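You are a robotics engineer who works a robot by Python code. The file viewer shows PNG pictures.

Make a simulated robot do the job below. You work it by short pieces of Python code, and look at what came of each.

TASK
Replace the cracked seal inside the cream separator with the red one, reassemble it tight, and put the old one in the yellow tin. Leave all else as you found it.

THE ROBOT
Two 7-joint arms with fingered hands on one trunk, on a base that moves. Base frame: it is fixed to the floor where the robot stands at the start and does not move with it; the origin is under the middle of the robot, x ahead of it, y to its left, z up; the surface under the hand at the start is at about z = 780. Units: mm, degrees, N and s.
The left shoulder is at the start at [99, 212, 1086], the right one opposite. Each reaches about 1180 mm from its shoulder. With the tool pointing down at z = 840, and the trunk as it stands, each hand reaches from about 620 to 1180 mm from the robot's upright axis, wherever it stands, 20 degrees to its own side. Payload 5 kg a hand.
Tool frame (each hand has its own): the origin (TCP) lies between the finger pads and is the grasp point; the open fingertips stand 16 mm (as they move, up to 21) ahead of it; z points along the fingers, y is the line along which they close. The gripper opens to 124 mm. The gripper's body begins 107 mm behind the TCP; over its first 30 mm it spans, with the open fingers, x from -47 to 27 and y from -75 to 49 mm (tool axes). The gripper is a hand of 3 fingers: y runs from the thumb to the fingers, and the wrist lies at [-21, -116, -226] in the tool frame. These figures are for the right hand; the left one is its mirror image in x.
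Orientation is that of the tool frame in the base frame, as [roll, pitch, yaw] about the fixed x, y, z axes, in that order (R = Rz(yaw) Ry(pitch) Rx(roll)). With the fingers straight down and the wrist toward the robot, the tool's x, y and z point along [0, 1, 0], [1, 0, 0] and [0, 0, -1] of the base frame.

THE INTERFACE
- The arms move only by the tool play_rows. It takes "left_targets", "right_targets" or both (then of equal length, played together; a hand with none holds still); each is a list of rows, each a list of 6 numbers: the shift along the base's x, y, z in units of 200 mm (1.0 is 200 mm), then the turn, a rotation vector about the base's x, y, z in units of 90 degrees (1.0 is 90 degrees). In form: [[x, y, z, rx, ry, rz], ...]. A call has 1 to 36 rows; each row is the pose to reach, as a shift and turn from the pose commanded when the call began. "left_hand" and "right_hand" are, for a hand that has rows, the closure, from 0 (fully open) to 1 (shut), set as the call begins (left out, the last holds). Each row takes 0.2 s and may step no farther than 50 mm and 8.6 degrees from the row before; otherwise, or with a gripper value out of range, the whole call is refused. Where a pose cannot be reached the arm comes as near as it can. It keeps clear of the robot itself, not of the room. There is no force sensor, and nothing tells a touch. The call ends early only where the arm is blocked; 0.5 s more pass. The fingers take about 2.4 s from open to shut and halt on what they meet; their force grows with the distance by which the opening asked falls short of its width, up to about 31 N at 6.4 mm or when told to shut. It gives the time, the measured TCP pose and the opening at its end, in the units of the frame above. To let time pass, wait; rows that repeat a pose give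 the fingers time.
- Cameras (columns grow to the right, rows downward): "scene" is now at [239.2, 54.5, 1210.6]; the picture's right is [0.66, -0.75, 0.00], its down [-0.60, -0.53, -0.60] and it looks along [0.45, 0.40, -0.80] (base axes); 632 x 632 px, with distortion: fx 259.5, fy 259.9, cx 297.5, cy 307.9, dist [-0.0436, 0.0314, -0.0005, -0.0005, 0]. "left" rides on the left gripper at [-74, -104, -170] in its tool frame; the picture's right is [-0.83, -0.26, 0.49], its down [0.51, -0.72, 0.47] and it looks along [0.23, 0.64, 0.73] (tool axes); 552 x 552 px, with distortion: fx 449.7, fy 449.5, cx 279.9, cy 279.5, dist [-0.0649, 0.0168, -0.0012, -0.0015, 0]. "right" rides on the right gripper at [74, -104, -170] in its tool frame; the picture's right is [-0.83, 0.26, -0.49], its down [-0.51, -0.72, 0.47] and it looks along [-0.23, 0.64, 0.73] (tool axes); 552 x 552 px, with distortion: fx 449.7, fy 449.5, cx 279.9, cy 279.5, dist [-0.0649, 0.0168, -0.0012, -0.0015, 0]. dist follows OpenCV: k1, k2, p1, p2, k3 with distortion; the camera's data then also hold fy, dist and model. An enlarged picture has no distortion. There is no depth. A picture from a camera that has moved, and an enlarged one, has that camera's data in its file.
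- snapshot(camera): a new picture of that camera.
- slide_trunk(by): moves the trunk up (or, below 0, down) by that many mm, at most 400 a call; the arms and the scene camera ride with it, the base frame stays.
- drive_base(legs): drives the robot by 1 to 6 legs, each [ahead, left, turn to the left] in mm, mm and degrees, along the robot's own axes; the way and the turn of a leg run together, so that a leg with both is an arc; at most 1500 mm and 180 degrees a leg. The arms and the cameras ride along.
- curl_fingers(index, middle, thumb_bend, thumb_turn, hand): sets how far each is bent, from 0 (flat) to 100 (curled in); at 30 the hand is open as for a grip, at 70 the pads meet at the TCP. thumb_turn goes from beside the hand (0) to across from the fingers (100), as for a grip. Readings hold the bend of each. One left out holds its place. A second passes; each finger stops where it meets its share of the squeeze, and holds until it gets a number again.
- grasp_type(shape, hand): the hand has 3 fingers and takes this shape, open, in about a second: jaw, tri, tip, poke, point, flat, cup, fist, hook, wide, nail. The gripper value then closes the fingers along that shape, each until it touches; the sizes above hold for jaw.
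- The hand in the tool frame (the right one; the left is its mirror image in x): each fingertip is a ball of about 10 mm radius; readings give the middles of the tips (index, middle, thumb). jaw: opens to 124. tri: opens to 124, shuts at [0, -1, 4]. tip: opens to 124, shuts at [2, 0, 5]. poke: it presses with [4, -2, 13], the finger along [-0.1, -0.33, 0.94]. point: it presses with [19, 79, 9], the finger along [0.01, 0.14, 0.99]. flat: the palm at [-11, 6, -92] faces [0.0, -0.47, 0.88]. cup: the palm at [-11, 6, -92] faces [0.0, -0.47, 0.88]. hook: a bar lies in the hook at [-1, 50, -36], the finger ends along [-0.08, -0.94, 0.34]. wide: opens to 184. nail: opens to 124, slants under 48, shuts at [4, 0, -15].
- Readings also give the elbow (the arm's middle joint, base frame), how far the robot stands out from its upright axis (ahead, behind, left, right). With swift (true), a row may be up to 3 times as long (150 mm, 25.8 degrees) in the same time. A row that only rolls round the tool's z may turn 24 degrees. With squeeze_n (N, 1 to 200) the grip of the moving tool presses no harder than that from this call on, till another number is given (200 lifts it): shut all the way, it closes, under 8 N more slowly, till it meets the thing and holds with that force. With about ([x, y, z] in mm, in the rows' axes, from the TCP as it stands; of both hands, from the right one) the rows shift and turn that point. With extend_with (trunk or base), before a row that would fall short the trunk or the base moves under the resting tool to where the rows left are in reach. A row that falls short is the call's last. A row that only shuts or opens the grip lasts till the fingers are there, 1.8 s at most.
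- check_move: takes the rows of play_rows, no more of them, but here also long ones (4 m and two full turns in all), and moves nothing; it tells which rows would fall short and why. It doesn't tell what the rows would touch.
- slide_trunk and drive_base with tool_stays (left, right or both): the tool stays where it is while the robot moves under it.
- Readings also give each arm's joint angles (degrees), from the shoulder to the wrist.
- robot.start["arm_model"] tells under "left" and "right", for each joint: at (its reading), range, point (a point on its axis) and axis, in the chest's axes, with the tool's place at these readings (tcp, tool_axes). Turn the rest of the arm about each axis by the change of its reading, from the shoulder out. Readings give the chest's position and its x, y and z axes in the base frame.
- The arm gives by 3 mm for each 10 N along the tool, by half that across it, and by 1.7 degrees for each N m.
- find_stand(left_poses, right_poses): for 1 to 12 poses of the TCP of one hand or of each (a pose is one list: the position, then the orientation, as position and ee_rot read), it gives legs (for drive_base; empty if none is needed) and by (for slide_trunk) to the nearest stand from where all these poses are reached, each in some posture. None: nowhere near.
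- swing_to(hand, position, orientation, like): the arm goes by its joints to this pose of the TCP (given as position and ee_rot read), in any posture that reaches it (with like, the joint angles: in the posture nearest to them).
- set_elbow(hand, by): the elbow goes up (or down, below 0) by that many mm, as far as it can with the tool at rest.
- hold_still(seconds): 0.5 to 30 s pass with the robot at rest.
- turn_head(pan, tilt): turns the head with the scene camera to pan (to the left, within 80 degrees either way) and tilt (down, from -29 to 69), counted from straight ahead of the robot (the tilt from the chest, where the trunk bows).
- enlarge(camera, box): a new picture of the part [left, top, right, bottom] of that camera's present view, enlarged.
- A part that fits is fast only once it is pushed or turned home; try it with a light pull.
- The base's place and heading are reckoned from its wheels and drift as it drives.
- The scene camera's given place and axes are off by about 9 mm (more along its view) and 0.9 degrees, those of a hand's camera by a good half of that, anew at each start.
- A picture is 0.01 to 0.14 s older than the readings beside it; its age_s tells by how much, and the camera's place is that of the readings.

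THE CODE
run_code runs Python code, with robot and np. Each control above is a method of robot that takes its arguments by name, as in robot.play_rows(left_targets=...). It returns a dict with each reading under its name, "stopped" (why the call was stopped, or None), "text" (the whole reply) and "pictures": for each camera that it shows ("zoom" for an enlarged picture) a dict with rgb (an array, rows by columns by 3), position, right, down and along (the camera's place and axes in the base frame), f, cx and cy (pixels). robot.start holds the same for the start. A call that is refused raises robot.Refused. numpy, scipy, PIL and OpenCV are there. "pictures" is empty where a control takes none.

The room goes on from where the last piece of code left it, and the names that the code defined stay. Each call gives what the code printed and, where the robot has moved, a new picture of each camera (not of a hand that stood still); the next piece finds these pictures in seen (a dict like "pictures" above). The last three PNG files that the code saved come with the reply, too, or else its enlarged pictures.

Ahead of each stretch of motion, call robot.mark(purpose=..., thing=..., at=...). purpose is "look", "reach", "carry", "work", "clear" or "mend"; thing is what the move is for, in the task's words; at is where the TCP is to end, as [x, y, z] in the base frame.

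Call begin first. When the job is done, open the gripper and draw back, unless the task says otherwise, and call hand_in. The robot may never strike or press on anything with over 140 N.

Request:
begin()

```text
The code runs in /workdir/runs/start0.
clock: 0.0
left_position: [504.8, 540.6, 937.0]
left_ee_rot: [-180.0, 0.0, 90.0]
left_opening: 123.8
left_shape: jaw
left_bend: [30.0, 30.0, 30.0, 97.0]
left_fingertips: [[-8.6, 70.7, 4.0], [15.9, 71.2, 5.3], [0.2, -71.4, 2.2]]
left_joint angles: [16.7, 61.5, 51.7, 129.1, 73.1, -93.5, 15.4]
left_elbow: [51.7, 644.9, 887.4]
right_position: [649.1, -0.7, 1018.3]
right_ee_rot: [180.0, 0.0, 90.1]
right_opening: 123.5
right_shape: jaw
right_bend: [30.0, 30.0, 30.0, 97.0]
right_fingertips: [[8.6, 70.5, 4.6], [-15.9, 72.0, 4.8], [0.7, -72.8, 2.4]]
right_joint angles: [116.1, 28.0, -57.1, 123.5, 57.0, -115.2, 75.7]
right_elbow: [533.2, -410.5, 1030.2]
trunk travel left (down, up): [-275.0, 288.0]
robot x, y, heading: [2.6, 0.2, -0.1]
stands out: [745.0, 297.0, 729.0, 499.0]
chest position: [82.5, -0.6, 1098.3]
chest axes: [[0.8074, 0.0, -0.59], [0.0, 1.0, 0.0], [0.59, 0.0, 0.8074]]
head pan, tilt: [41.6, 52.8]
at 0 s; pictures: scene, right, left
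```

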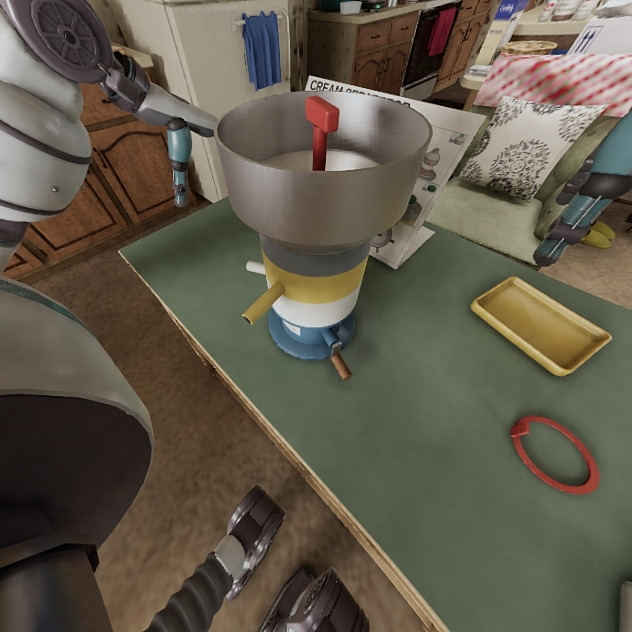

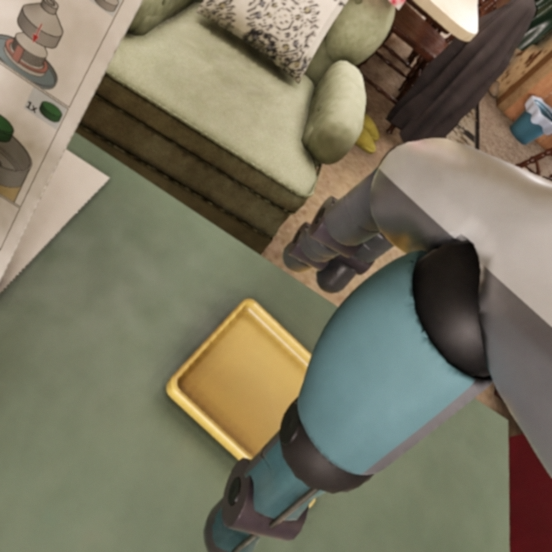

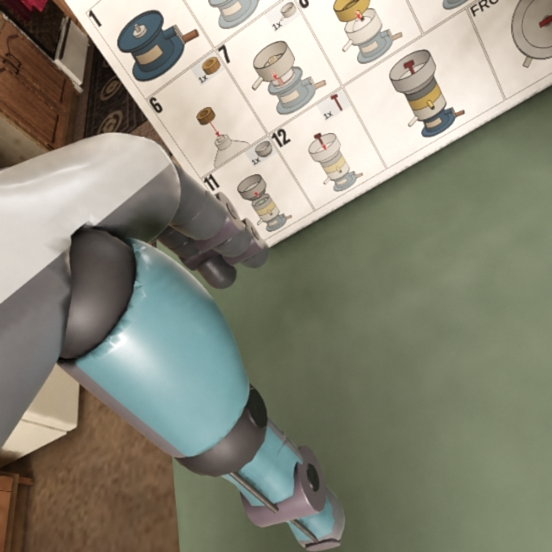

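```python
import numpy as np, cv2
from PIL import Image
print(robot.start.keys())
for k,v in robot.start['pictures'].items():
    print(k,{a:(b if a!='rgb' else b.shape) for a,b in v.items()})
print(robot.start['arm_model'])
def save(p,name):
    Image.fromarray(p['rgb']).save(name)
z=robot.enlarge(camera='scene',box=[200,60,500,400]); save(z['pictures']['zoom'],'z1.png')
print({a:(b if a!='rgb' else b.shape) for a,b in z['pictures']['zoom'].items()})
z=robot.enlarge(camera='left',box=[80,0,552,280]); save(z['pictures']['zoom'],'z2.png')
z=robot.enlarge(camera='right',box=[0,0,160,240]); save(z['pictures']['zoom'],'z3.png')
```

```text
dict_keys(['stopped', 'text', 'clock', 'left_position', 'left_ee_rot', 'left_opening', 'left_shape', 'left_bend', 'left_fingertips', 'left_joint angles', 'left_elbow', 'right_position', 'right_ee_rot', 'right_opening', 'right_shape', 'right_bend', 'right_fingertips', 'right_joint angles', 'right_elbow', 'trunk travel left (down, up)', 'robot x, y, heading', 'stands out', 'chest position', 'chest axes', 'head pan, tilt', 'pictures', 'arm_model'])
scene {'position': array([ 239.2,   54.5, 1210.6]), 'right': array([ 0.664 , -0.7477,  0.    ]), 'down': array([-0.5954, -0.5288, -0.6049]), 'along': array([ 0.4523,  0.4017, -0.7963]), 'f': 259.5, 'cx': 297.5, 'cy': 307.9, 'fy': 259.9, 'dist': array([-0.0436,  0.0314, -0.0005, -0.0005,  0.    ]), 'model': 'radial', 'age_s': 0.045, 'rgb': (632, 632, 3)}
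right {'position': array([ 544.2,   73. , 1188.8]), 'right': array([ 0.2621, -0.8296,  0.4929]), 'down': array([-0.7222, -0.5075, -0.47  ]), 'along': array([ 0.6402, -0.2328, -0.7322]), 'f': 449.7, 'cx': 279.9, 'cy': 279.5, 'fy': 449.5, 'dist': array([-0.0649,  0.0168, -0.0012, -0.0015,  0.    ]), 'model': 'radial', 'age_s': 0.05, 'rgb': (552, 552, 3)}
left {'position': array([ 401.4,  468.1, 1106.8]), 'right': array([-0.2608, -0.8308, -0.4918]), 'down': array([-0.7226,  0.5058, -0.4712]), 'along': array([ 0.6403,  0.2325, -0.7322]), 'f': 449.7, 'cx': 279.9, 'cy': 279.5, 'fy': 449.5, 'dist': array([-0.0649,  0.0168, -0.0012, -0.0015,  0.    ]), 'model': 'radial', 'age_s': 0.038, 'rgb': (552, 552, 3)}
{'left': {'at': [16.71, 61.48, 51.68, 129.15, 73.13, -93.54, 15.36], 'range': [[-66.0, 170.0], [-23.0, 147.0], [-147.0, 147.0], [2.0, 144.0], [-164.0, 164.0], [-115.0, 115.0], [-172.0, 172.0]], 'point': [[20.0, 127.9, 0.0], [20.0, 211.7, 0.0], [39.7, 337.8, -65.6], [99.9, 645.5, -188.6], [143.8, 641.2, -49.7], [209.9, 561.8, 232.3], [262.5, 561.8, 216.3]], 'axis': [[0.0, -1.0, 0.0], [0.9577, 0.0, 0.2876], [-0.1373, -0.8787, 0.4572], [0.9081, -0.296, -0.2962], [-0.2201, 0.2642, -0.939], [-0.0774, -0.9643, -0.2532], [-0.957, 0.0006, 0.2902]], 'slides': [False, False, False, False, False, False, False], 'tcp': [436.4, 540.3, 118.5], 'tool_axes': [[0.0005, 1.0, -0.0003], [0.8077, -0.0002, 0.5896], [0.5896, -0.0006, -0.8077]]}, 'right': {'at': [116.13, 28.05, -57.08, 123.52, 57.02, -115.16, 75.74], 'range': [[-66.0, 170.0], [-23.0, 147.0], [-147.0, 147.0], [2.0, 144.0], [-164.0, 164.0], [-115.0, 115.0], [-172.0, 172.0]], 'point': [[20.0, -128.0, 0.0], [20.0, -211.7, 0.0], [133.7, -279.2, 55.8], [403.2, -410.1, 209.7], [380.9, -285.5, 282.1], [278.3, -22.0, 383.3], [330.9, -22.1,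 367.3]], 'axis': [[0.0, -1.0, 0.0], [0.4405, 0.0, -0.8978], [0.7923, -0.4702, 0.3887], [-0.5991, -0.4796, 0.6411], [-0.3417, 0.8773, 0.337], [0.2812, -0.2467, 0.9274], [0.9569, -0.0004, -0.2903]], 'slides': [False, False, False, False, False, False, False], 'tcp': [504.8, -0.8, 269.4], 'tool_axes': [[0.0005, 1.0, 0.0003], [0.8077, -0.0006, 0.5895], [0.5895, -0.0001, -0.8077]]}}
{'position': array([ 239.2,   54.5, 1210.6]), 'right': array([ 0.664 , -0.7477,  0.    ]), 'down': array([-0.5954, -0.5288, -0.6049]), 'along': array([ 0.4523,  0.4017, -0.7963]), 'f': 476.7, 'cx': 217.1, 'cy': 459.9, 'age_s': 0.045, 'rgb': (632, 632, 3)}
at 0 s; pictures: z1.png, z2.png, z3.png
```

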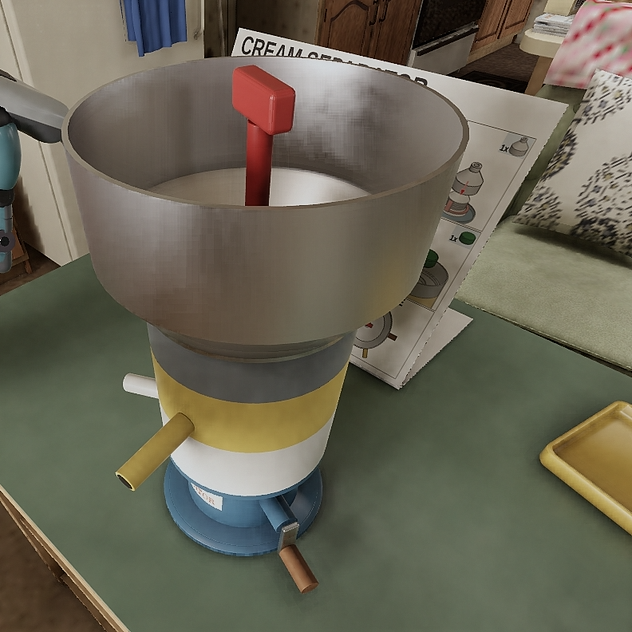

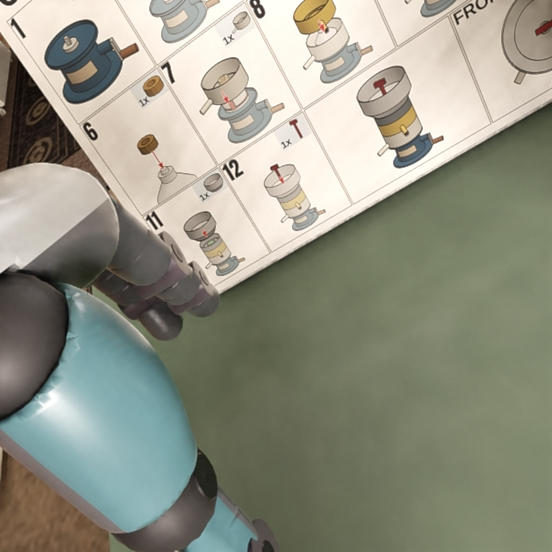

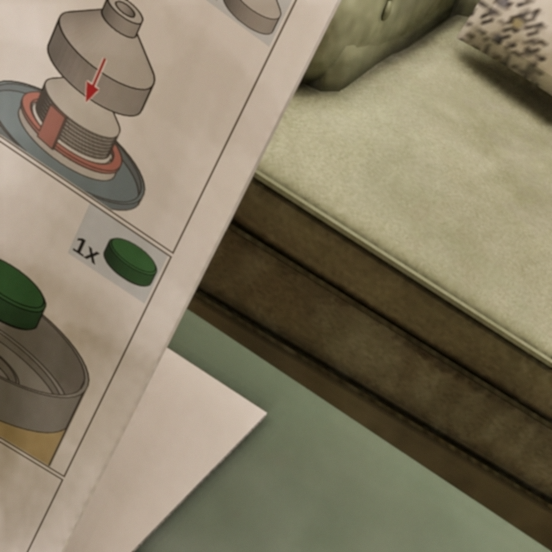

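```python
z=robot.enlarge(camera='left',box=[90,0,270,180]); save(z['pictures']['zoom'],'z1.png')
z=robot.enlarge(camera='left',box=[210,0,390,180]); save(z['pictures']['zoom'],'z2.png')
z=robot.enlarge(camera='left',box=[370,0,552,182]); save(z['pictures']['zoom'],'z3.png')
```

```text
at 0 s; pictures: z1.png, z2.png, z3.png
```

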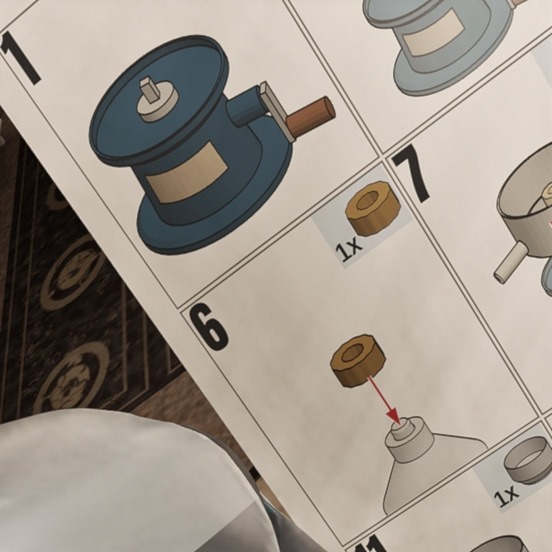

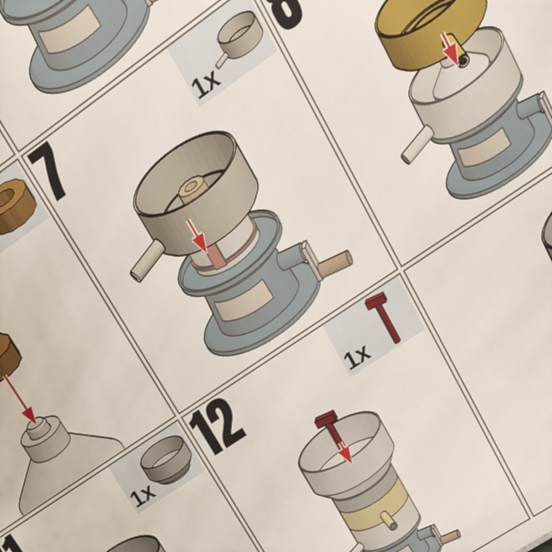

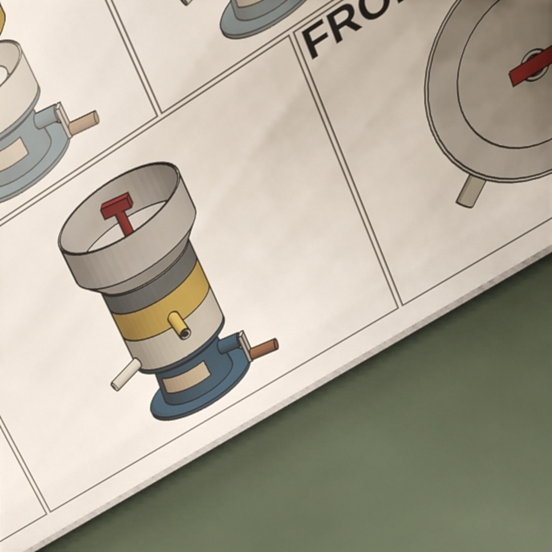

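```python
z=robot.enlarge(camera='left',box=[200,100,380,280]); save(z['pictures']['zoom'],'z1.png')
z=robot.enlarge(camera='scene',box=[490,390,620,520]); save(z['pictures']['zoom'],'z2.png')
z=robot.enlarge(camera='scene',box=[230,230,390,390]); save(z['pictures']['zoom'],'z3.png')
```

```text
at 0 s; pictures: z1.png, z2.png, z3.png
```

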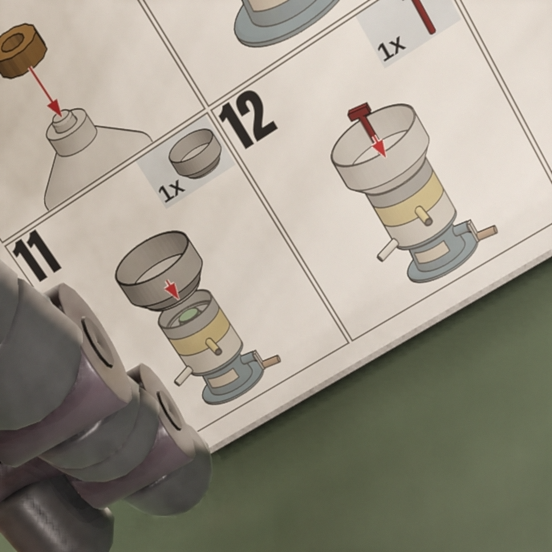

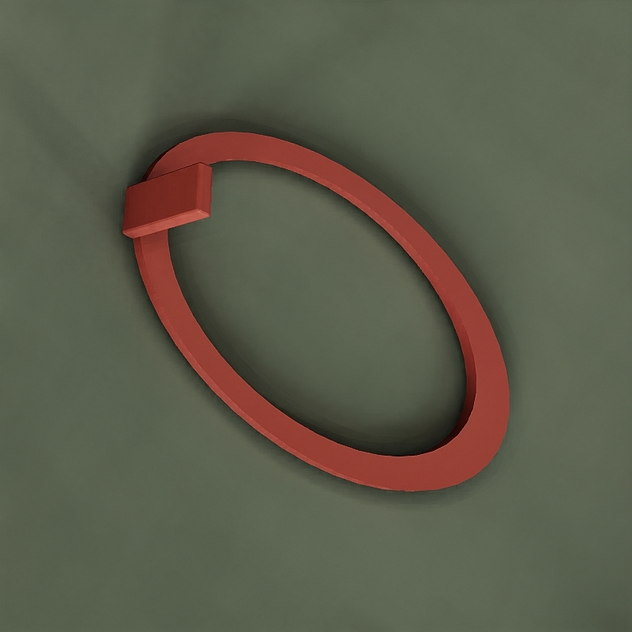

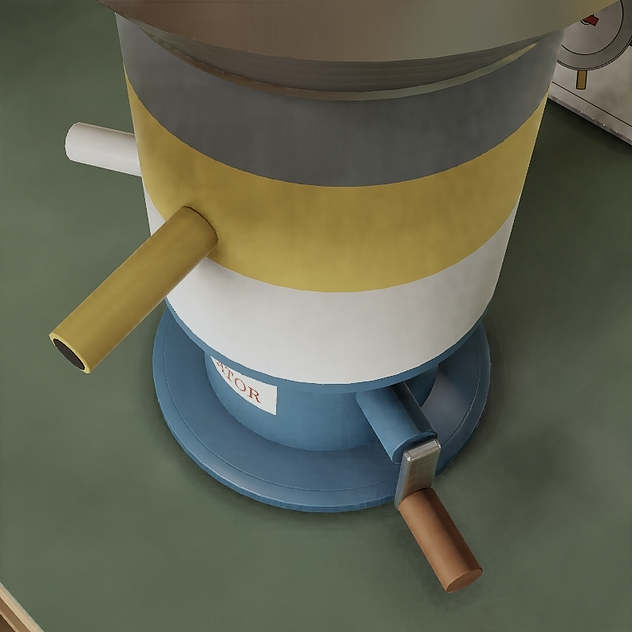

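```python
from scipy.spatial.transform import Rotation as Rot
from scipy.optimize import least_squares
def K(p): return np.array([[p['f'],0,p['cx']],[0,p.get('fy',p['f']),p['cy']],[0,0,1.]])
def D(p): return np.array(p.get('dist',np.zeros(5)),float) if p.get('dist') is not None else np.zeros(5)
def RC(p): return np.array([p['right'],p['down'],p['along']]).T
def ray(p,uv):
    n=cv2.undistortPointsIter(np.array([[uv]],float),K(p),D(p),None,None,(3,50,1e-9))[0,0]
    d=RC(p)@np.array([n[0],n[1],1]); return d/np.linalg.norm(d)
def onz(p,uv,z):
    d=ray(p,uv); o=np.array(p['position']); return o+d*(z-o[2])/d[2]
def proj(p,X):
    X=np.atleast_2d(np.array(X,float)); c=(X-np.array(p['position']))@RC(p)
    uv,_=cv2.projectPoints(c,np.zeros(3),np.zeros(3),K(p),D(p)); return uv[:,0]
def tri(obs):
    A=np.zeros((3,3));b=np.zeros(3)
    for p,uv in obs:
        d=ray(p,uv);M=np.eye(3)-np.outer(d,d);A+=M;b+=M@np.array(p['position'])
    X=np.linalg.solve(A,b); return X,[np.round(proj(p,X)[0]-uv,1) for p,uv in obs]
def fitc(P):
    P=np.array(P)[:,:2];A=np.c_[2*P,np.ones(len(P))];s=np.linalg.lstsq(A,(P**2).sum(1),rcond=None)[0]
    r=np.sqrt(s[2]+s[0]**2+s[1]**2);return s[:2],r,np.linalg.norm(P-s[:2],axis=1)-r
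np.set_printoptions(precision=1,suppress=True,linewidth=160)
S0=robot.start['pictures']['scene'];L0=robot.start['pictures']['left'];R0=robot.start['pictures']['right']
for n,uv in dict(corner=(118,250),edge=(445,631),edge2=(228,197),far=(631,308),far2=(440,226),tin1=(471,306),tin2=(513,277),tin3=(612,337),tin4=(562,377),sheet1=(396,269),sheet2=(435,233),obj=(622,585)).items():
    print(n,onz(S0,uv,780))
zb=robot.enlarge(camera='scene',box=[230,230,390,390])['pictures']['zoom']
P=[onz(zb,uv,785) for uv in [(152,360),(160,410),(200,465),(260,497),(330,505),(470,430),(490,370),(165,312)]]
print(fitc(P))
zs=robot.enlarge(camera='scene',box=[490,390,620,520])['pictures']['zoom']
P=[onz(zs,uv,784) for uv in [(226,131),(330,166),(430,244),(492,335),(510,400),(490,460),(420,488),(330,468),(220,392),(150,295)]]
print(fitc(P))
P=[onz(zs,uv,784) for uv in [(226,160),(330,190),(430,275),(475,375),(460,428),(400,456),(300,426),(200,330),(168,240)]]
print(fitc(P))
for k in ['left','right']:
    print(k,[onz(robot.start['pictures'][k],uv,780) for uv in ([(272,250),(551,88)] if k=='left' else [(109,178),(250,298),(166,386)])])
```

```text
corner [318.3 736.4 780. ]
edge [ 266.5 -130.7  780. ]
edge2 [664.3 722.1 780. ]
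far [ 939.7 -242.9  780. ]
far2 [961.3 164.6 780. ]
tin1 [732.4  -0.8 780. ]
tin2 [884.7 -44.2 780. ]
tin3 [ 831.3 -225.5  780. ]
tin4 [ 677.5 -175.   780. ]
sheet1 [725.1 173.9 780. ]
sheet2 [921.4 161.9 780. ]
obj [ 434.6 -253.2  780. ]
(array([476.5, 229.3]), np.float64(84.90050808716957), array([-0.2,  0.5,  0.9,  0.3, -1. , -1. ,  1.1, -0.7]))
(array([ 532.6, -182.8]), np.float64(48.10722456627565), array([ 0.3, -1.2, -0.4,  0.6,  1.2,  0.2, -0.9, -0.9,  0.1,  1. ]))
(array([ 532.4, -183.4]), np.float64(39.7169476359197), array([ 0.5, -0.9,  0.2,  0.7, -0.3, -0.5,  0. ,  0.3, -0.2]))
left [array([728., 569., 780.]), array([713.8, 268.3, 780. ])]
right [array([897.8, 174.1, 780. ]), array([853.3, -30.5, 780. ]), array([713.1,  13. , 780. ])]
at 0 s; pictures: 011_zoom.png, 012_zoom.png
```

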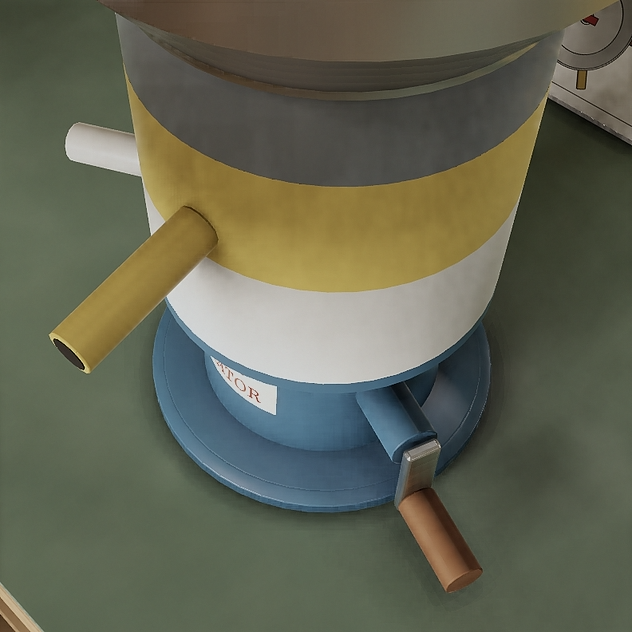

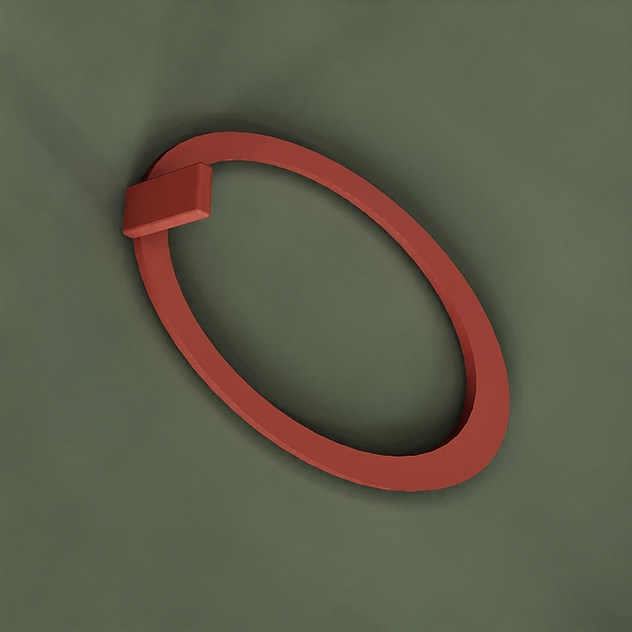

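```python
zA=robot.enlarge(camera='scene',box=[200,60,500,400])['pictures']['zoom']
def fit_on_axis(p,uvs,c,z0):
    def res(x):
        P=np.array([onz(p,uv,x[0]) for uv in uvs]); return np.linalg.norm(P[:,:2]-c,axis=1)-x[1]
    s=least_squares(res,[z0,60]); return s.x,s.fun
c=np.array([476.5,229.3])
print('rim',fit_on_axis(zA,[(62,133),(85,88),(160,62),(240,56),(380,72),(450,103),(469,138),(440,175),(350,203),(260,210),(160,200),(90,172)],c,1080))
print('gray/yel',fit_on_axis(zb,[(124,68),(160,122),(230,167),(330,186),(430,174),(500,140),(546,96)],c,960))
print('yel/white',fit_on_axis(zb,[(150,203),(230,272),(330,292),(430,274),(490,238)],c,920))
print('white/blue',fit_on_axis(zb,[(175,310),(230,360),(330,384),(420,366),(480,320)],c,880))
print('gray top',fit_on_axis(zb,[(160,47),(230,82),(330,99),(430,90),(500,67)],c,1000))
for z in [1060,1070,1080,1090,1100]:
    print(z,fitc([onz(zA,uv,z) for uv in [(62,133),(85,88),(160,62),(240,56),(380,72),(450,103),(469,138),(440,175),(350,203),(260,210),(160,200),(90,172)]]))
def tips(r,h):
    R=Rot.from_euler('xyz',r[h+'_ee_rot'],degrees=True).as_matrix()
    return np.array(r[h+'_position'])+np.array(r[h+'_fingertips'])@R.T
for h in ['left','right']:
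    print(h,tips(robot.start,h),proj(S0,tips(robot.start,h)),proj(robot.start['pictures'][h],tips(robot.start,h)))
z=robot.enlarge(camera='scene',box=[130,120,240,230]); save(z['pictures']['zoom'],'z1.png')
z=robot.enlarge(camera='scene',box=[510,170,632,292]); save(z['pictures']['zoom'],'z2.png')
z=robot.enlarge(camera='scene',box=[270,75,380,185]); save(z['pictures']['zoom'],'z3.png')
```

```text
rim (array([1122.4,  104.7]), array([ 1. ,  5. ,  5.8,  0.1, -4.3, -5. , -5.6, -4. , -1.9,  1.2,  4.3,  3.5]))
gray/yel (array([985.5,  75.9]), array([ 1.9,  1.5,  1.8,  0.4, -1.2, -2.7, -1.7]))
yel/white (array([933.9,  76.6]), array([ 1.4,  1.8,  0.1, -1.5, -1.9]))
white/blue (array([873.4,  75.4]), array([-0. ,  0.6, -0.2, -0.3, -0. ]))
gray top (array([1022.9,   79.1]), array([ 1.7,  1.9,  0.5, -1.5, -2.6]))
1060 (array([638.9, 360. ]), np.float64(178.80869104595308), array([-6.7,  0.1,  4.7, -1. , -1. ,  0.2, -0.9, -0.4, -0.4,  1.8,  3.8, -0.2]))
1070 (array([612.3, 339.7]), np.float64(166.9356039911134), array([-6.3,  0.1,  4.3, -0.9, -1. ,  0.2, -0.9, -0.4, -0.4,  1.6,  3.6, -0.2]))
1080 (array([585.8, 319.4]), np.float64(155.0625169362677), array([-5.8,  0.1,  4. , -0.9, -0.9,  0.2, -0.8, -0.4, -0.4,  1.5,  3.3, -0.2]))
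1090 (array([559.3, 299.1]), np.float64(143.1894298814251), array([-5.4,  0.1,  3.7, -0.8, -0.8,  0.1, -0.7, -0.4, -0.3,  1.4,  3.1, -0.2]))
1100 (array([532.7, 278.8]), np.float64(131.3163428265828), array([-4.9,  0.1,  3.4, -0.7, -0.8,  0.1, -0.7, -0.3, -0.3,  1.3,  2.8, -0.2]))
left [[575.5 532.  933. ]
 [576.  556.5 931.7]
 [433.4 540.8 934.8]] [[236.6 178.1]
 [229.8 175.1]
 [177.7 202.6]] [[256.8 259. ]
 [223.2 281.3]
 [322.3 534.2]]
right [[ 719.6    8.  1013.7]
 [ 721.1  -16.5 1013.5]
 [ 576.3   -0.1 1015.9]] [[553.3 204.6]
 [575.6 210.5]
 [534.4 259.3]] [[303.8 259.5]
 [338.4 279.5]
 [236.4 534.3]]
at 0 s; pictures: z1.png, z2.png, z3.png
```

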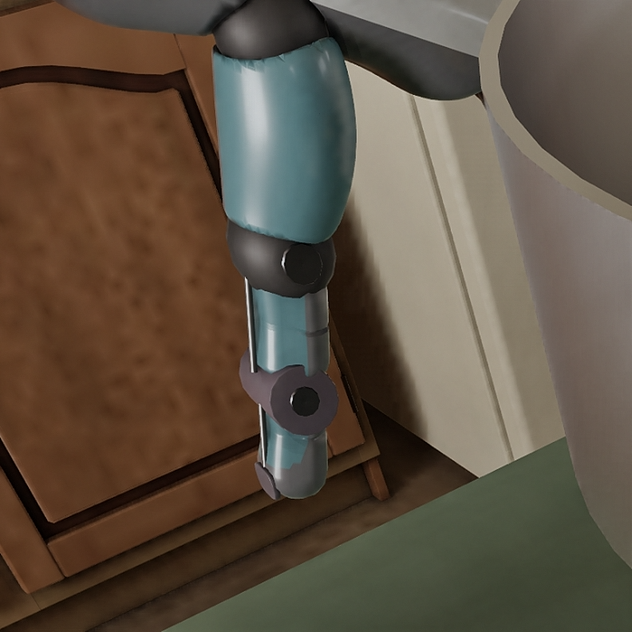

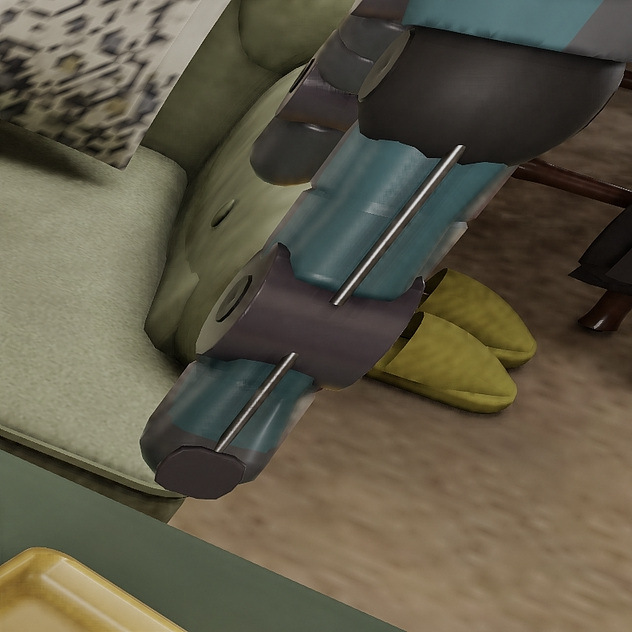

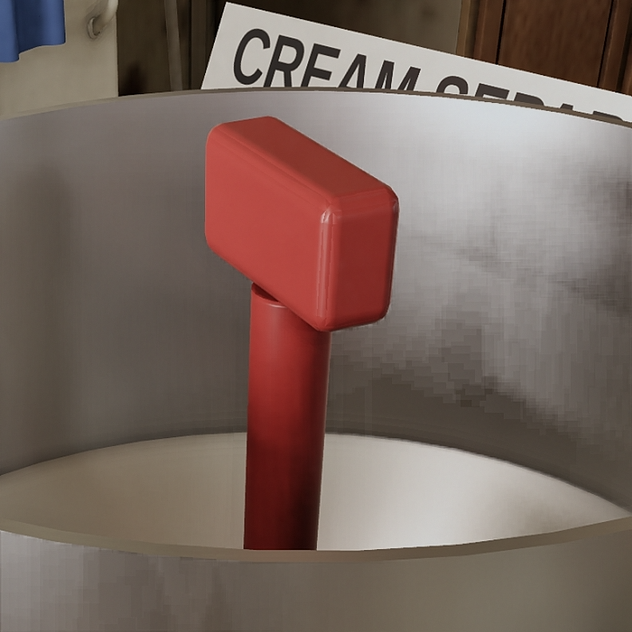

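```python
import time
def P(x,y,z,yaw=90): return [x,y,z,180,0,yaw]
tests={
 'both':dict(left_poses=[P(476,229,1100),P(476,229,880),P(476,229,1050,45),P(450,560,820)],right_poses=[P(476,229,1100),P(476,229,880),P(476,229,950,180),P(476,229,950,45),P(532,-183,800),P(780,-110,820),P(380,0,820)]),
 'hop':dict(left_poses=[P(476,330,1180,0),P(476,330,1100,0),P(476,660,860,0)],right_poses=[P(476,130,1180,180),P(476,130,1100,180),P(476,460,860,180)]),
 'r1':dict(right_poses=[P(376,229,1180),P(376,229,1100),P(376,0,860)]),
}
for k,v in tests.items():
    try:
        r=robot.find_stand(**v); print(k,r['text'])
    except Exception as e: print(k,e)
```

```text
both legs: [[-75.0, -75.0, 0.0]]
by: 0.0
hop legs: []
by: 0.0
r1 legs: [[-75.0, -75.0, 0.0]]
by: 0.0
at 0 s; pictures: scene
```

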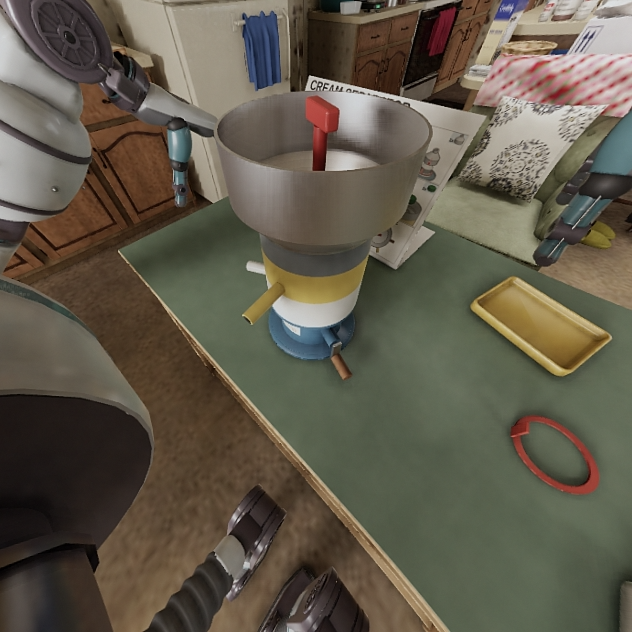

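```python
AM=robot.start['arm_model']
def rodr(a,t):
    a=np.array(a,float);a/=np.linalg.norm(a);Kx=np.array([[0,-a[2],a[1]],[a[2],0,-a[0]],[-a[1],a[0],0]])
    return np.eye(3)+np.sin(t)*Kx+(1-np.cos(t))*Kx@Kx
def fk(h,q,full=False):
    m=AM[h];R=np.eye(3);t=np.zeros(3);pts=[];axs=[]
    for i in range(7):
        p=np.array(m['point'][i]);pts.append(R@p+t);axs.append(R@np.array(m['axis'][i]))
        Ri=rodr(m['axis'][i],np.radians(q[i]-m['at'][i]))
        t=t+R@(p-Ri@p);R=R@Ri
    X=R@np.array(m['tcp'])+t;Rt=R@np.array(m['tool_axes']).T
    return (X,Rt,np.array(pts),np.array(axs)) if full else (X,Rt)
def chest(r): return np.array(r['chest position']),np.array(r['chest axes']).T
def E(rpy): return Rot.from_euler('xyz',rpy,degrees=True).as_matrix()
def ik(h,X,R,ch,q0,margin=3,iters=60):
    cp,cR=ch;Xc=cR.T@(np.array(X,float)-cp);Rc=cR.T@R
    rg=np.array(AM[h]['range']);lo=rg[:,0]+margin;hi=rg[:,1]-margin;q=np.clip(np.array(q0,float),lo,hi)
    for it in range(iters):
        x,Rt,pts,axs=fk(h,q,True)
        e=np.r_[Xc-x,300*Rot.from_matrix(Rc@Rt.T).as_rotvec()]
        if np.linalg.norm(e)<0.5: break
        J=np.vstack([np.cross(axs,x-pts).T,300*axs.T])
        for k in range(3):
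            dq=J.T@np.linalg.solve(J@J.T+400*np.eye(6),e)
            bad=((q<=lo+1e-6)&(dq<0))|((q>=hi-1e-6)&(dq>0))
            if not bad.any(): break
            J[:,bad]=0
        dq=np.degrees(dq);s=np.abs(dq).max()
        if s>15:dq*=15/s
        q=np.clip(q+dq,lo,hi)
    return q,np.linalg.norm(e)
ch0=chest(robot.start)
for h in ['left','right']:
    X,R=fk(h,robot.start[h+'_joint angles']);print(ch0[1]@X+ch0[0])
def chest_at(x,y,z,pitch,yaw=0): return np.array([x,y,z]),E([0,pitch,yaw])
qR=[40,40,-20,110,0,-60,0];qL=[40,40,20,110,0,-60,0]
def yawrange(h,X,ch):
    out=[]
    q0,e=ik(h,X,E([180,0,90+(30 if h=='right' else -30)]),ch,robot.start[h+'_joint angles'],iters=150)
    y0=90+(30 if h=='right' else -30)
    if e>2: return None
    for s in(-1,1):
        q=q0;y=y0
        while abs(y-y0)<200:
            q2,e=ik(h,X,E([180,0,y+s*10]),ch,q)
            if e>2:break
            q=q2;y+=s*10
        out.append(y)
    return out
for bx,by in [(0,0),(0,229),(-100,229),(-200,229),(-100,100)]:
  for dz,pit in [(0,36),(200,36),(200,20)]:
    ch=chest_at(82+bx,by,1098+dz,pit)
    print(bx,by,dz,pit,[yawrange('right',X,ch) for X in [(476,229,1150),(476,229,990),(476,229,890),(400,0,820),(532,-183,800),(780,-110,820)]])
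```

```text
[505.1 540.2 936.7]
[ 648.9   -1.2 1017.6]
0 0 0 36 [[60, 300], [30, 320], [30, 320], None, None, [-30, 310]]
0 0 200 36 [[30, 320], [40, 320], [40, 320], None, [20, 320], [-20, 300]]
0 0 200 20 [[10, 320], [40, 320], [40, 320], None, [20, 320], [-20, 300]]
0 229 0 36 [[60, 300], None, None, None, [80, 310], [-40, 290]]
0 229 200 36 [None, None, None, None, [-20, 310], [-40, 280]]
0 229 200 20 [None, None, None, None, [-20, 310], [-40, 280]]
-100 229 0 36 [[50, 290], [10, 320], [10, 320], None, [-30, 300], [-60, 260]]
-100 229 200 36 [[10, 320], [30, 320], [30, 320], [90, 320], [-30, 300], [-70, 210]]
-100 229 200 20 [[-20, 320], [30, 320], [30, 320], [90, 320], [-30, 300], [-70, 210]]
-200 229 0 36 [[30, 270], [-10, 320], [-20, 320], [0, 320], [-40, 290], [-30, 170]]
-200 229 200 36 [[-10, 320], [10, 320], [10, 320], [0, 320], [-40, 280], [-10, 150]]
-200 229 200 20 [[-20, 320], [10, 320], [10, 320], [0, 320], [-40, 280], [-10, 150]]
-100 100 0 36 [[40, 290], [10, 320], [10, 320], None, [-10, 320], [-50, 270]]
-100 100 200 36 [[10, 320], [30, 320], [30, 320], [30, 320], [-10, 310], [-50, 230]]
-100 100 200 20 [[-20, 320], [30, 320], [30, 320], [30, 320], [-10, 320], [-50, 240]]
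at 0 s; pictures: none, as the robot has not moved
```

```python
LOG=[]  # pictures with readings
def keep(tag,cams=('scene','left','right')):
    out={}
    for c in cams:
        r=robot.snapshot(camera=c); p=r['pictures'][c]; out[c]=p; LOG.append((tag,c,p,r))
    return out
keep('start')
robot.mark(purpose='reach',thing='cream separator tank',at=[649,0,1228])
r=robot.slide_trunk(by=210)
print(r['text'])
V1=keep('up')
```

```text
clock: 3.2
left_position: [505.8, 540.3, 1145.1]
left_ee_rot: [-179.9, 0.2, 89.9]
left_opening: 123.8
left_shape: jaw
left_bend: [30.0, 30.0, 30.0, 97.0]
left_fingertips: [[-8.6, 70.7, 4.0], [15.9, 71.2, 5.3], [0.2, -71.4, 2.2]]
left_joint angles: [14.1, 62.2, 39.8, 125.0, 69.6, -94.6, 15.3]
left_elbow: [55.5, 646.0, 1092.8]
right_position: [650.0, -0.8, 1227.3]
right_ee_rot: [-179.8, -0.1, 90.1]
right_opening: 123.6
right_shape: jaw
right_bend: [30.0, 30.0, 30.0, 97.0]
right_fingertips: [[8.6, 70.5, 4.6], [-15.9, 72.0, 4.8], [0.7, -72.8, 2.4]]
right_joint angles: [98.1, 25.7, -53.5, 117.8, 51.7, -114.9, 68.5]
right_elbow: [490.9, -393.0, 1214.2]
trunk travel left (down, up): [-485.0, 78.0]
robot x, y, heading: [2.7, 0.2, -0.1]
stands out: [746.0, 260.0, 732.0, 482.0]
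chest position: [37.4, 0.5, 1304.0]
chest axes: [[0.9294, -0.0001, -0.369], [0.0, 1.0, -0.0002], [0.369, 0.0002, 0.9294]]
head pan, tilt: [41.6, 52.8]
at 3 s; pictures: scene, right, left
```

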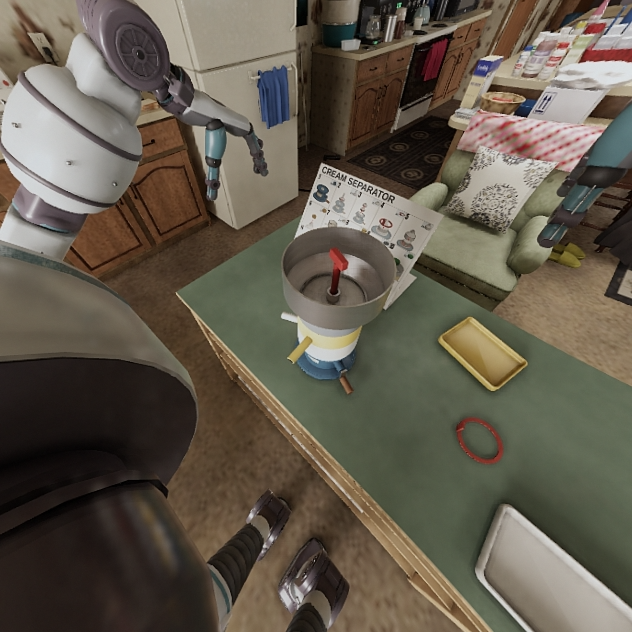

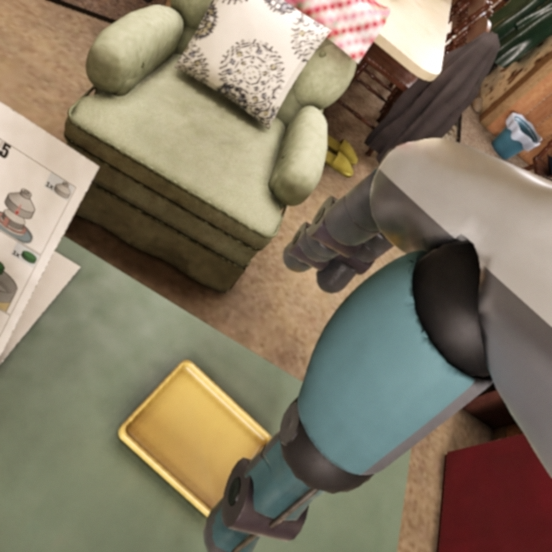

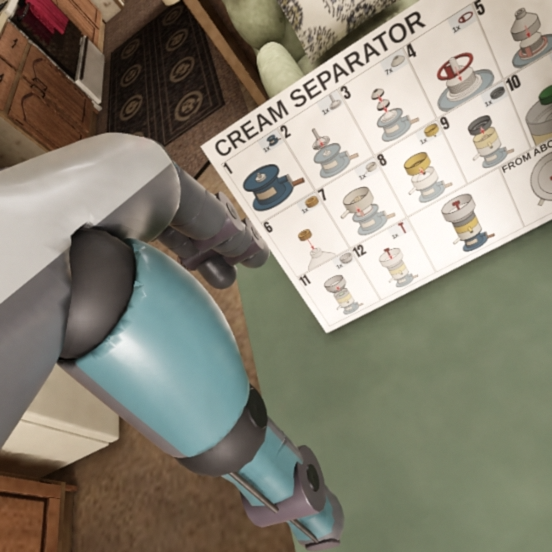

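```python
def zoom(cam,box,name=None):
    p=robot.enlarge(camera=cam,box=[int(round(b)) for b in box])['pictures']['zoom']
    if name: save(p,name)
    return p
zoom('left',[295,50,425,180],'z1.png');zoom('left',[415,0,552,137],'z2.png');zoom('left',[440,80,552,192],'z3.png')
```

```text
at 3 s; pictures: z1.png, z2.png, z3.png
```

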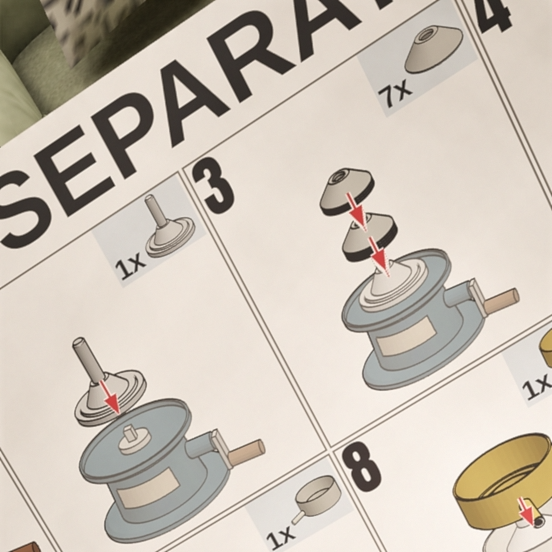

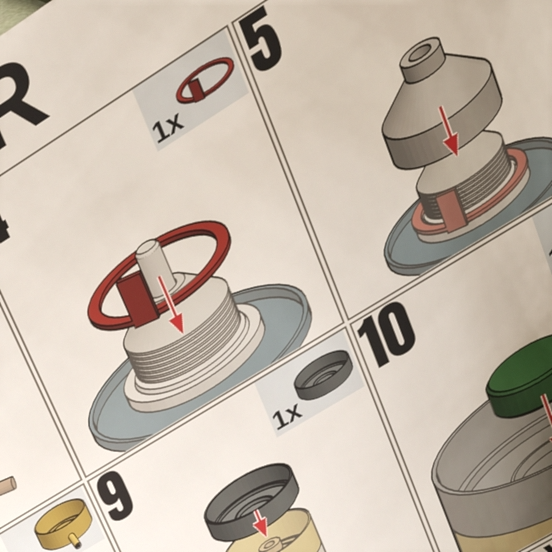

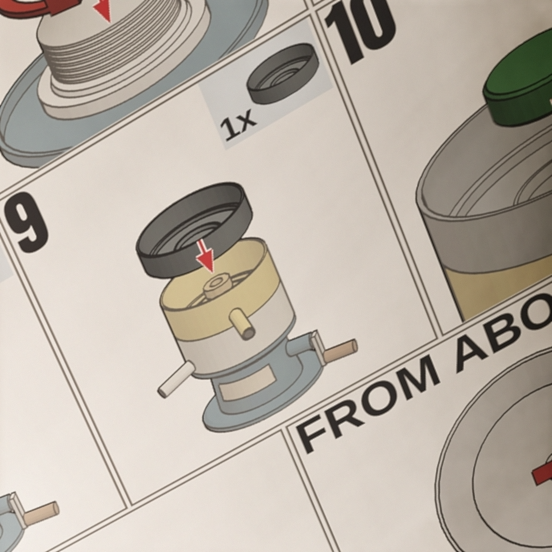

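```python
Z1a=zoom('scene',[270,215,410,355],'z1.png');Z1b=zoom('scene',[350,185,450,285],'z2.png');Z1c=zoom('scene',[272,295,378,401],'z3.png')
```

```text
at 3 s; pictures: z1.png, z2.png, z3.png
```

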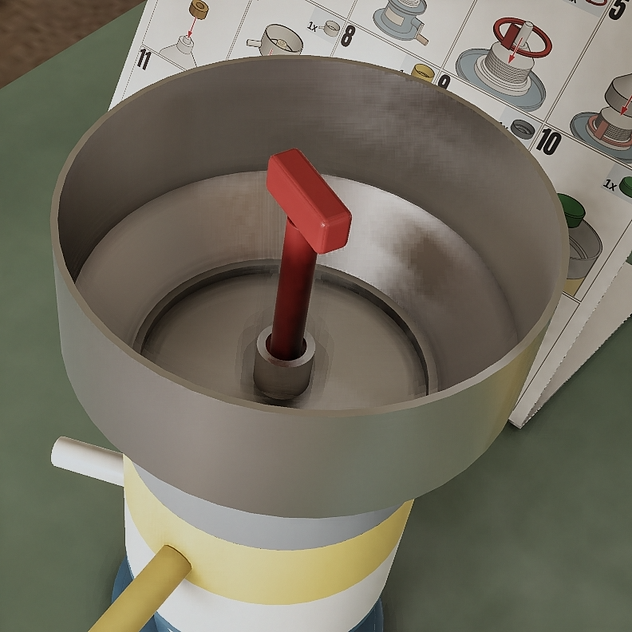

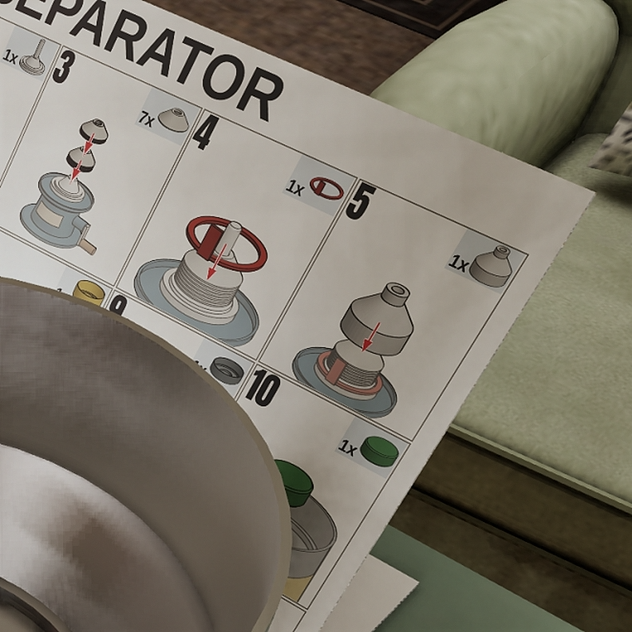

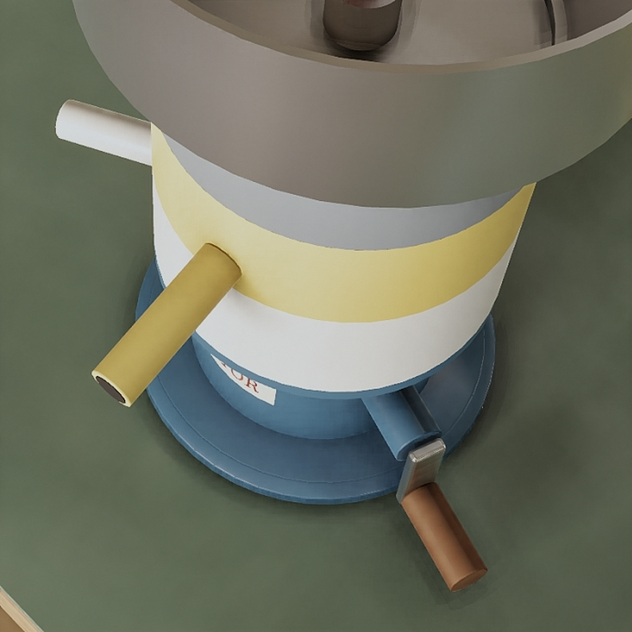

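```python
def marg(h,q):
    rg=np.array(AM[h]['range']);return min((np.array(q)-rg[:,0]).min(),(rg[:,1]-np.array(q)).min())
def best_ik(h,X,R,ch,seed=None):
    for m in (25,15,8,2):
        for q0 in ([seed] if seed is not None else [])+[r[h+'_joint angles'],[50,40,0,100,0,-50,0]]:
            q,e=ik(h,X,R,ch,q0,margin=m,iters=80)
            if e<1: return m,q
    return -1,q
poses={'left':[(476,329,1180,0),(476,329,1100,0),(470,690,860,0),(476,229,1000,30),(476,229,900,30),(630,420,810,60),(400,420,820,30)],
'right':[(476,129,1180,180),(476,129,1100,180),(470,490,860,180),(476,229,1000,150),(476,229,890,150),(400,0,810,150),(580,20,810,150),(532,-150,800,180),(780,-80,820,180),(780,-80,820,100)]}
for bx,by in [(-100,150),(-160,150),(-100,229),(-160,229),(-220,229),(-160,300)]:
    ch=chest_at(35+bx,by,1304,21.65)
    print(bx,by,{h:[best_ik(h,p[:3],E([180,0,p[3]]),ch)[0] for p in ps] for h,ps in poses.items()},yawrange('right',(476,229,990),ch))
```

```text
-100 150 {'left': [25, 25, 25, 15, 15, 25, 15], 'right': [25, 25, 25, 15, 25, 15, 25, 25, 25, 25]} [20, 320]
-160 150 {'left': [25, 25, 25, 25, 25, 25, 25], 'right': [25, 25, 15, 25, 25, 25, 25, 25, -1, 25]} [-10, 320]
-100 229 {'left': [25, 25, 25, 15, 15, 25, 15], 'right': [25, 25, 25, 15, 15, 15, 25, 25, 25, 25]} [20, 320]
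-160 229 {'left': [25, 25, 25, 25, 25, 25, 25], 'right': [25, 25, 25, 25, 25, 25, 25, 25, -1, 25]} [10, 320]
-220 229 {'left': [25, 25, 25, 25, 25, 25, 25], 'right': [25, 25, 25, 25, 25, 25, 25, 25, -1, 25]} [-20, 320]
-160 300 {'left': [25, 25, 25, 25, 25, 25, 25], 'right': [25, 25, 25, 25, 25, 25, 25, 25, -1, 25]} [10, 320]
at 3 s; pictures: none, as the robot has not moved
```

```python
sift=cv2.SIFT_create(nfeatures=1200,contrastThreshold=0.025)
VIEWS=[]
def capture(tag,cam,boxes,base=0):
    rr=robot.snapshot(camera=cam);p0=rr['pictures'][cam]
    N=[];Ds=[];tiles=[];sg=[]
    for b in boxes:
        p=zoom(cam,b);tiles.append(p)
        kp,d=sift.detectAndCompute(cv2.cvtColor(p['rgb'],cv2.COLOR_RGB2GRAY),None)
        if d is None: continue
        uv=np.array([k.pt for k in kp]);N.append((uv-[p['cx'],p['cy']])/p['f']);Ds.append(d);sg.append(np.full(len(d),1/p['f']))
    V=dict(tag=tag,cam=cam,p=p0,r=rr,N=np.vstack(N),D=np.vstack(Ds),tiles=tiles,base=base,sg=np.concatenate(sg));VIEWS.append(V);return V
def grid(x0,y0,x1,y1,s): return [[x,y,x+s,y+s] for x in np.linspace(x0,x1-s,int(np.ceil((x1-x0)/s))) for y in np.linspace(y0,y1-s,int(np.ceil((y1-y0)/s)))]
t=time.time()
capture('up','scene',grid(170,0,632,480,160))
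capture('up','left',grid(0,0,552,368,184))
capture('up','right',grid(0,0,552,552,276))
print(time.time()-t,[len(v['N']) for v in VIEWS])
robot.mark(purpose='reach',thing='cream separator tank',at=[500,200,1227])
r=robot.drive_base(legs=[[-150,200,0]])
print(r['text'])
r=robot.turn_head(pan=0,tilt=45)
print(r['text']);print({k:v for k,v in r['pictures']['scene'].items() if k!='rgb'})
```

```text
28.88480257987976 [5629, 4235, 2434]
clock: 5.4
left_position: [356.5, 740.8, 1145.3]
left_ee_rot: [179.9, 0.3, 89.9]
left_opening: 123.8
left_shape: jaw
left_bend: [30.0, 30.0, 30.0, 97.0]
left_fingertips: [[-8.6, 70.7, 4.0], [15.9, 71.2, 5.3], [0.2, -71.4, 2.2]]
left_joint angles: [14.1, 62.1, 39.9, 125.0, 69.6, -94.7, 15.2]
left_elbow: [-94.6, 843.4, 1089.1]
right_position: [498.7, 199.8, 1227.7]
right_ee_rot: [180.0, 0.0, 89.9]
right_opening: 123.6
right_shape: jaw
right_bend: [30.0, 30.0, 30.0, 97.0]
right_fingertips: [[8.6, 70.5, 4.6], [-15.9, 72.0, 4.8], [0.7, -72.8, 2.4]]
right_joint angles: [98.2, 25.7, -53.5, 117.9, 51.7, -114.9, 68.5]
right_elbow: [344.0, -197.1, 1212.6]
trunk travel left (down, up): [-485.0, 78.0]
robot x, y, heading: [-146.4, 197.3, -0.4]
stands out: [743.0, 260.0, 733.0, 481.0]
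chest position: [-113.1, 201.2, 1303.6]
chest axes: [[0.9301, -0.0018, -0.3674], [0.0013, 1.0, -0.0016], [0.3674, 0.001, 0.9301]]
head pan, tilt: [41.6, 52.8]
clock: 6.9
left_position: [358.3, 738.5, 1145.4]
left_ee_rot: [180.0, 0.2, 89.9]
left_opening: 123.8
left_shape: jaw
left_bend: [30.0, 30.0, 30.0, 97.0]
left_fingertips: [[-8.6, 70.7, 4.0], [15.9, 71.2, 5.3], [0.2, -71.4, 2.2]]
left_joint angles: [14.1, 62.2, 39.9, 125.0, 69.6, -94.7, 15.3]
left_elbow: [-94.6, 843.4, 1089.1]
right_position: [500.5, 195.9, 1227.4]
right_ee_rot: [-179.9, -0.1, 89.9]
right_opening: 123.6
right_shape: jaw
right_bend: [30.0, 30.0, 30.0, 97.0]
right_fingertips: [[8.6, 70.5, 4.6], [-15.9, 72.0, 4.8], [0.7, -72.8, 2.4]]
right_joint angles: [98.2, 25.7, -53.5, 117.9, 51.7, -114.9, 68.5]
right_elbow: [344.0, -197.1, 1212.6]
trunk travel left (down, up): [-485.0, 78.0]
robot x, y, heading: [-146.0, 196.8, -0.4]
stands out: [745.0, 260.0, 731.0, 483.0]
chest position: [-111.3, 198.4, 1303.6]
chest axes: [[0.9296, -0.0013, -0.3685], [0.0014, 1.0, 0.0001], [0.3685, -0.0006, 0.9296]]
head pan, tilt: [0.1, 44.9]
Traceback (most recent call last):
  File "code12", line 23, in <module>
    print(r['text']);print({k:v for k,v in r['pictures']['scene'].items() if k!='rgb'})
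                                           ~~~~~~~~~~~~~^^^^^^^^^
KeyError: 'scene'
at 7 s; pictures: scene, right, left, 054_zoom.png, 055_zoom.png, 056_zoom.png
```

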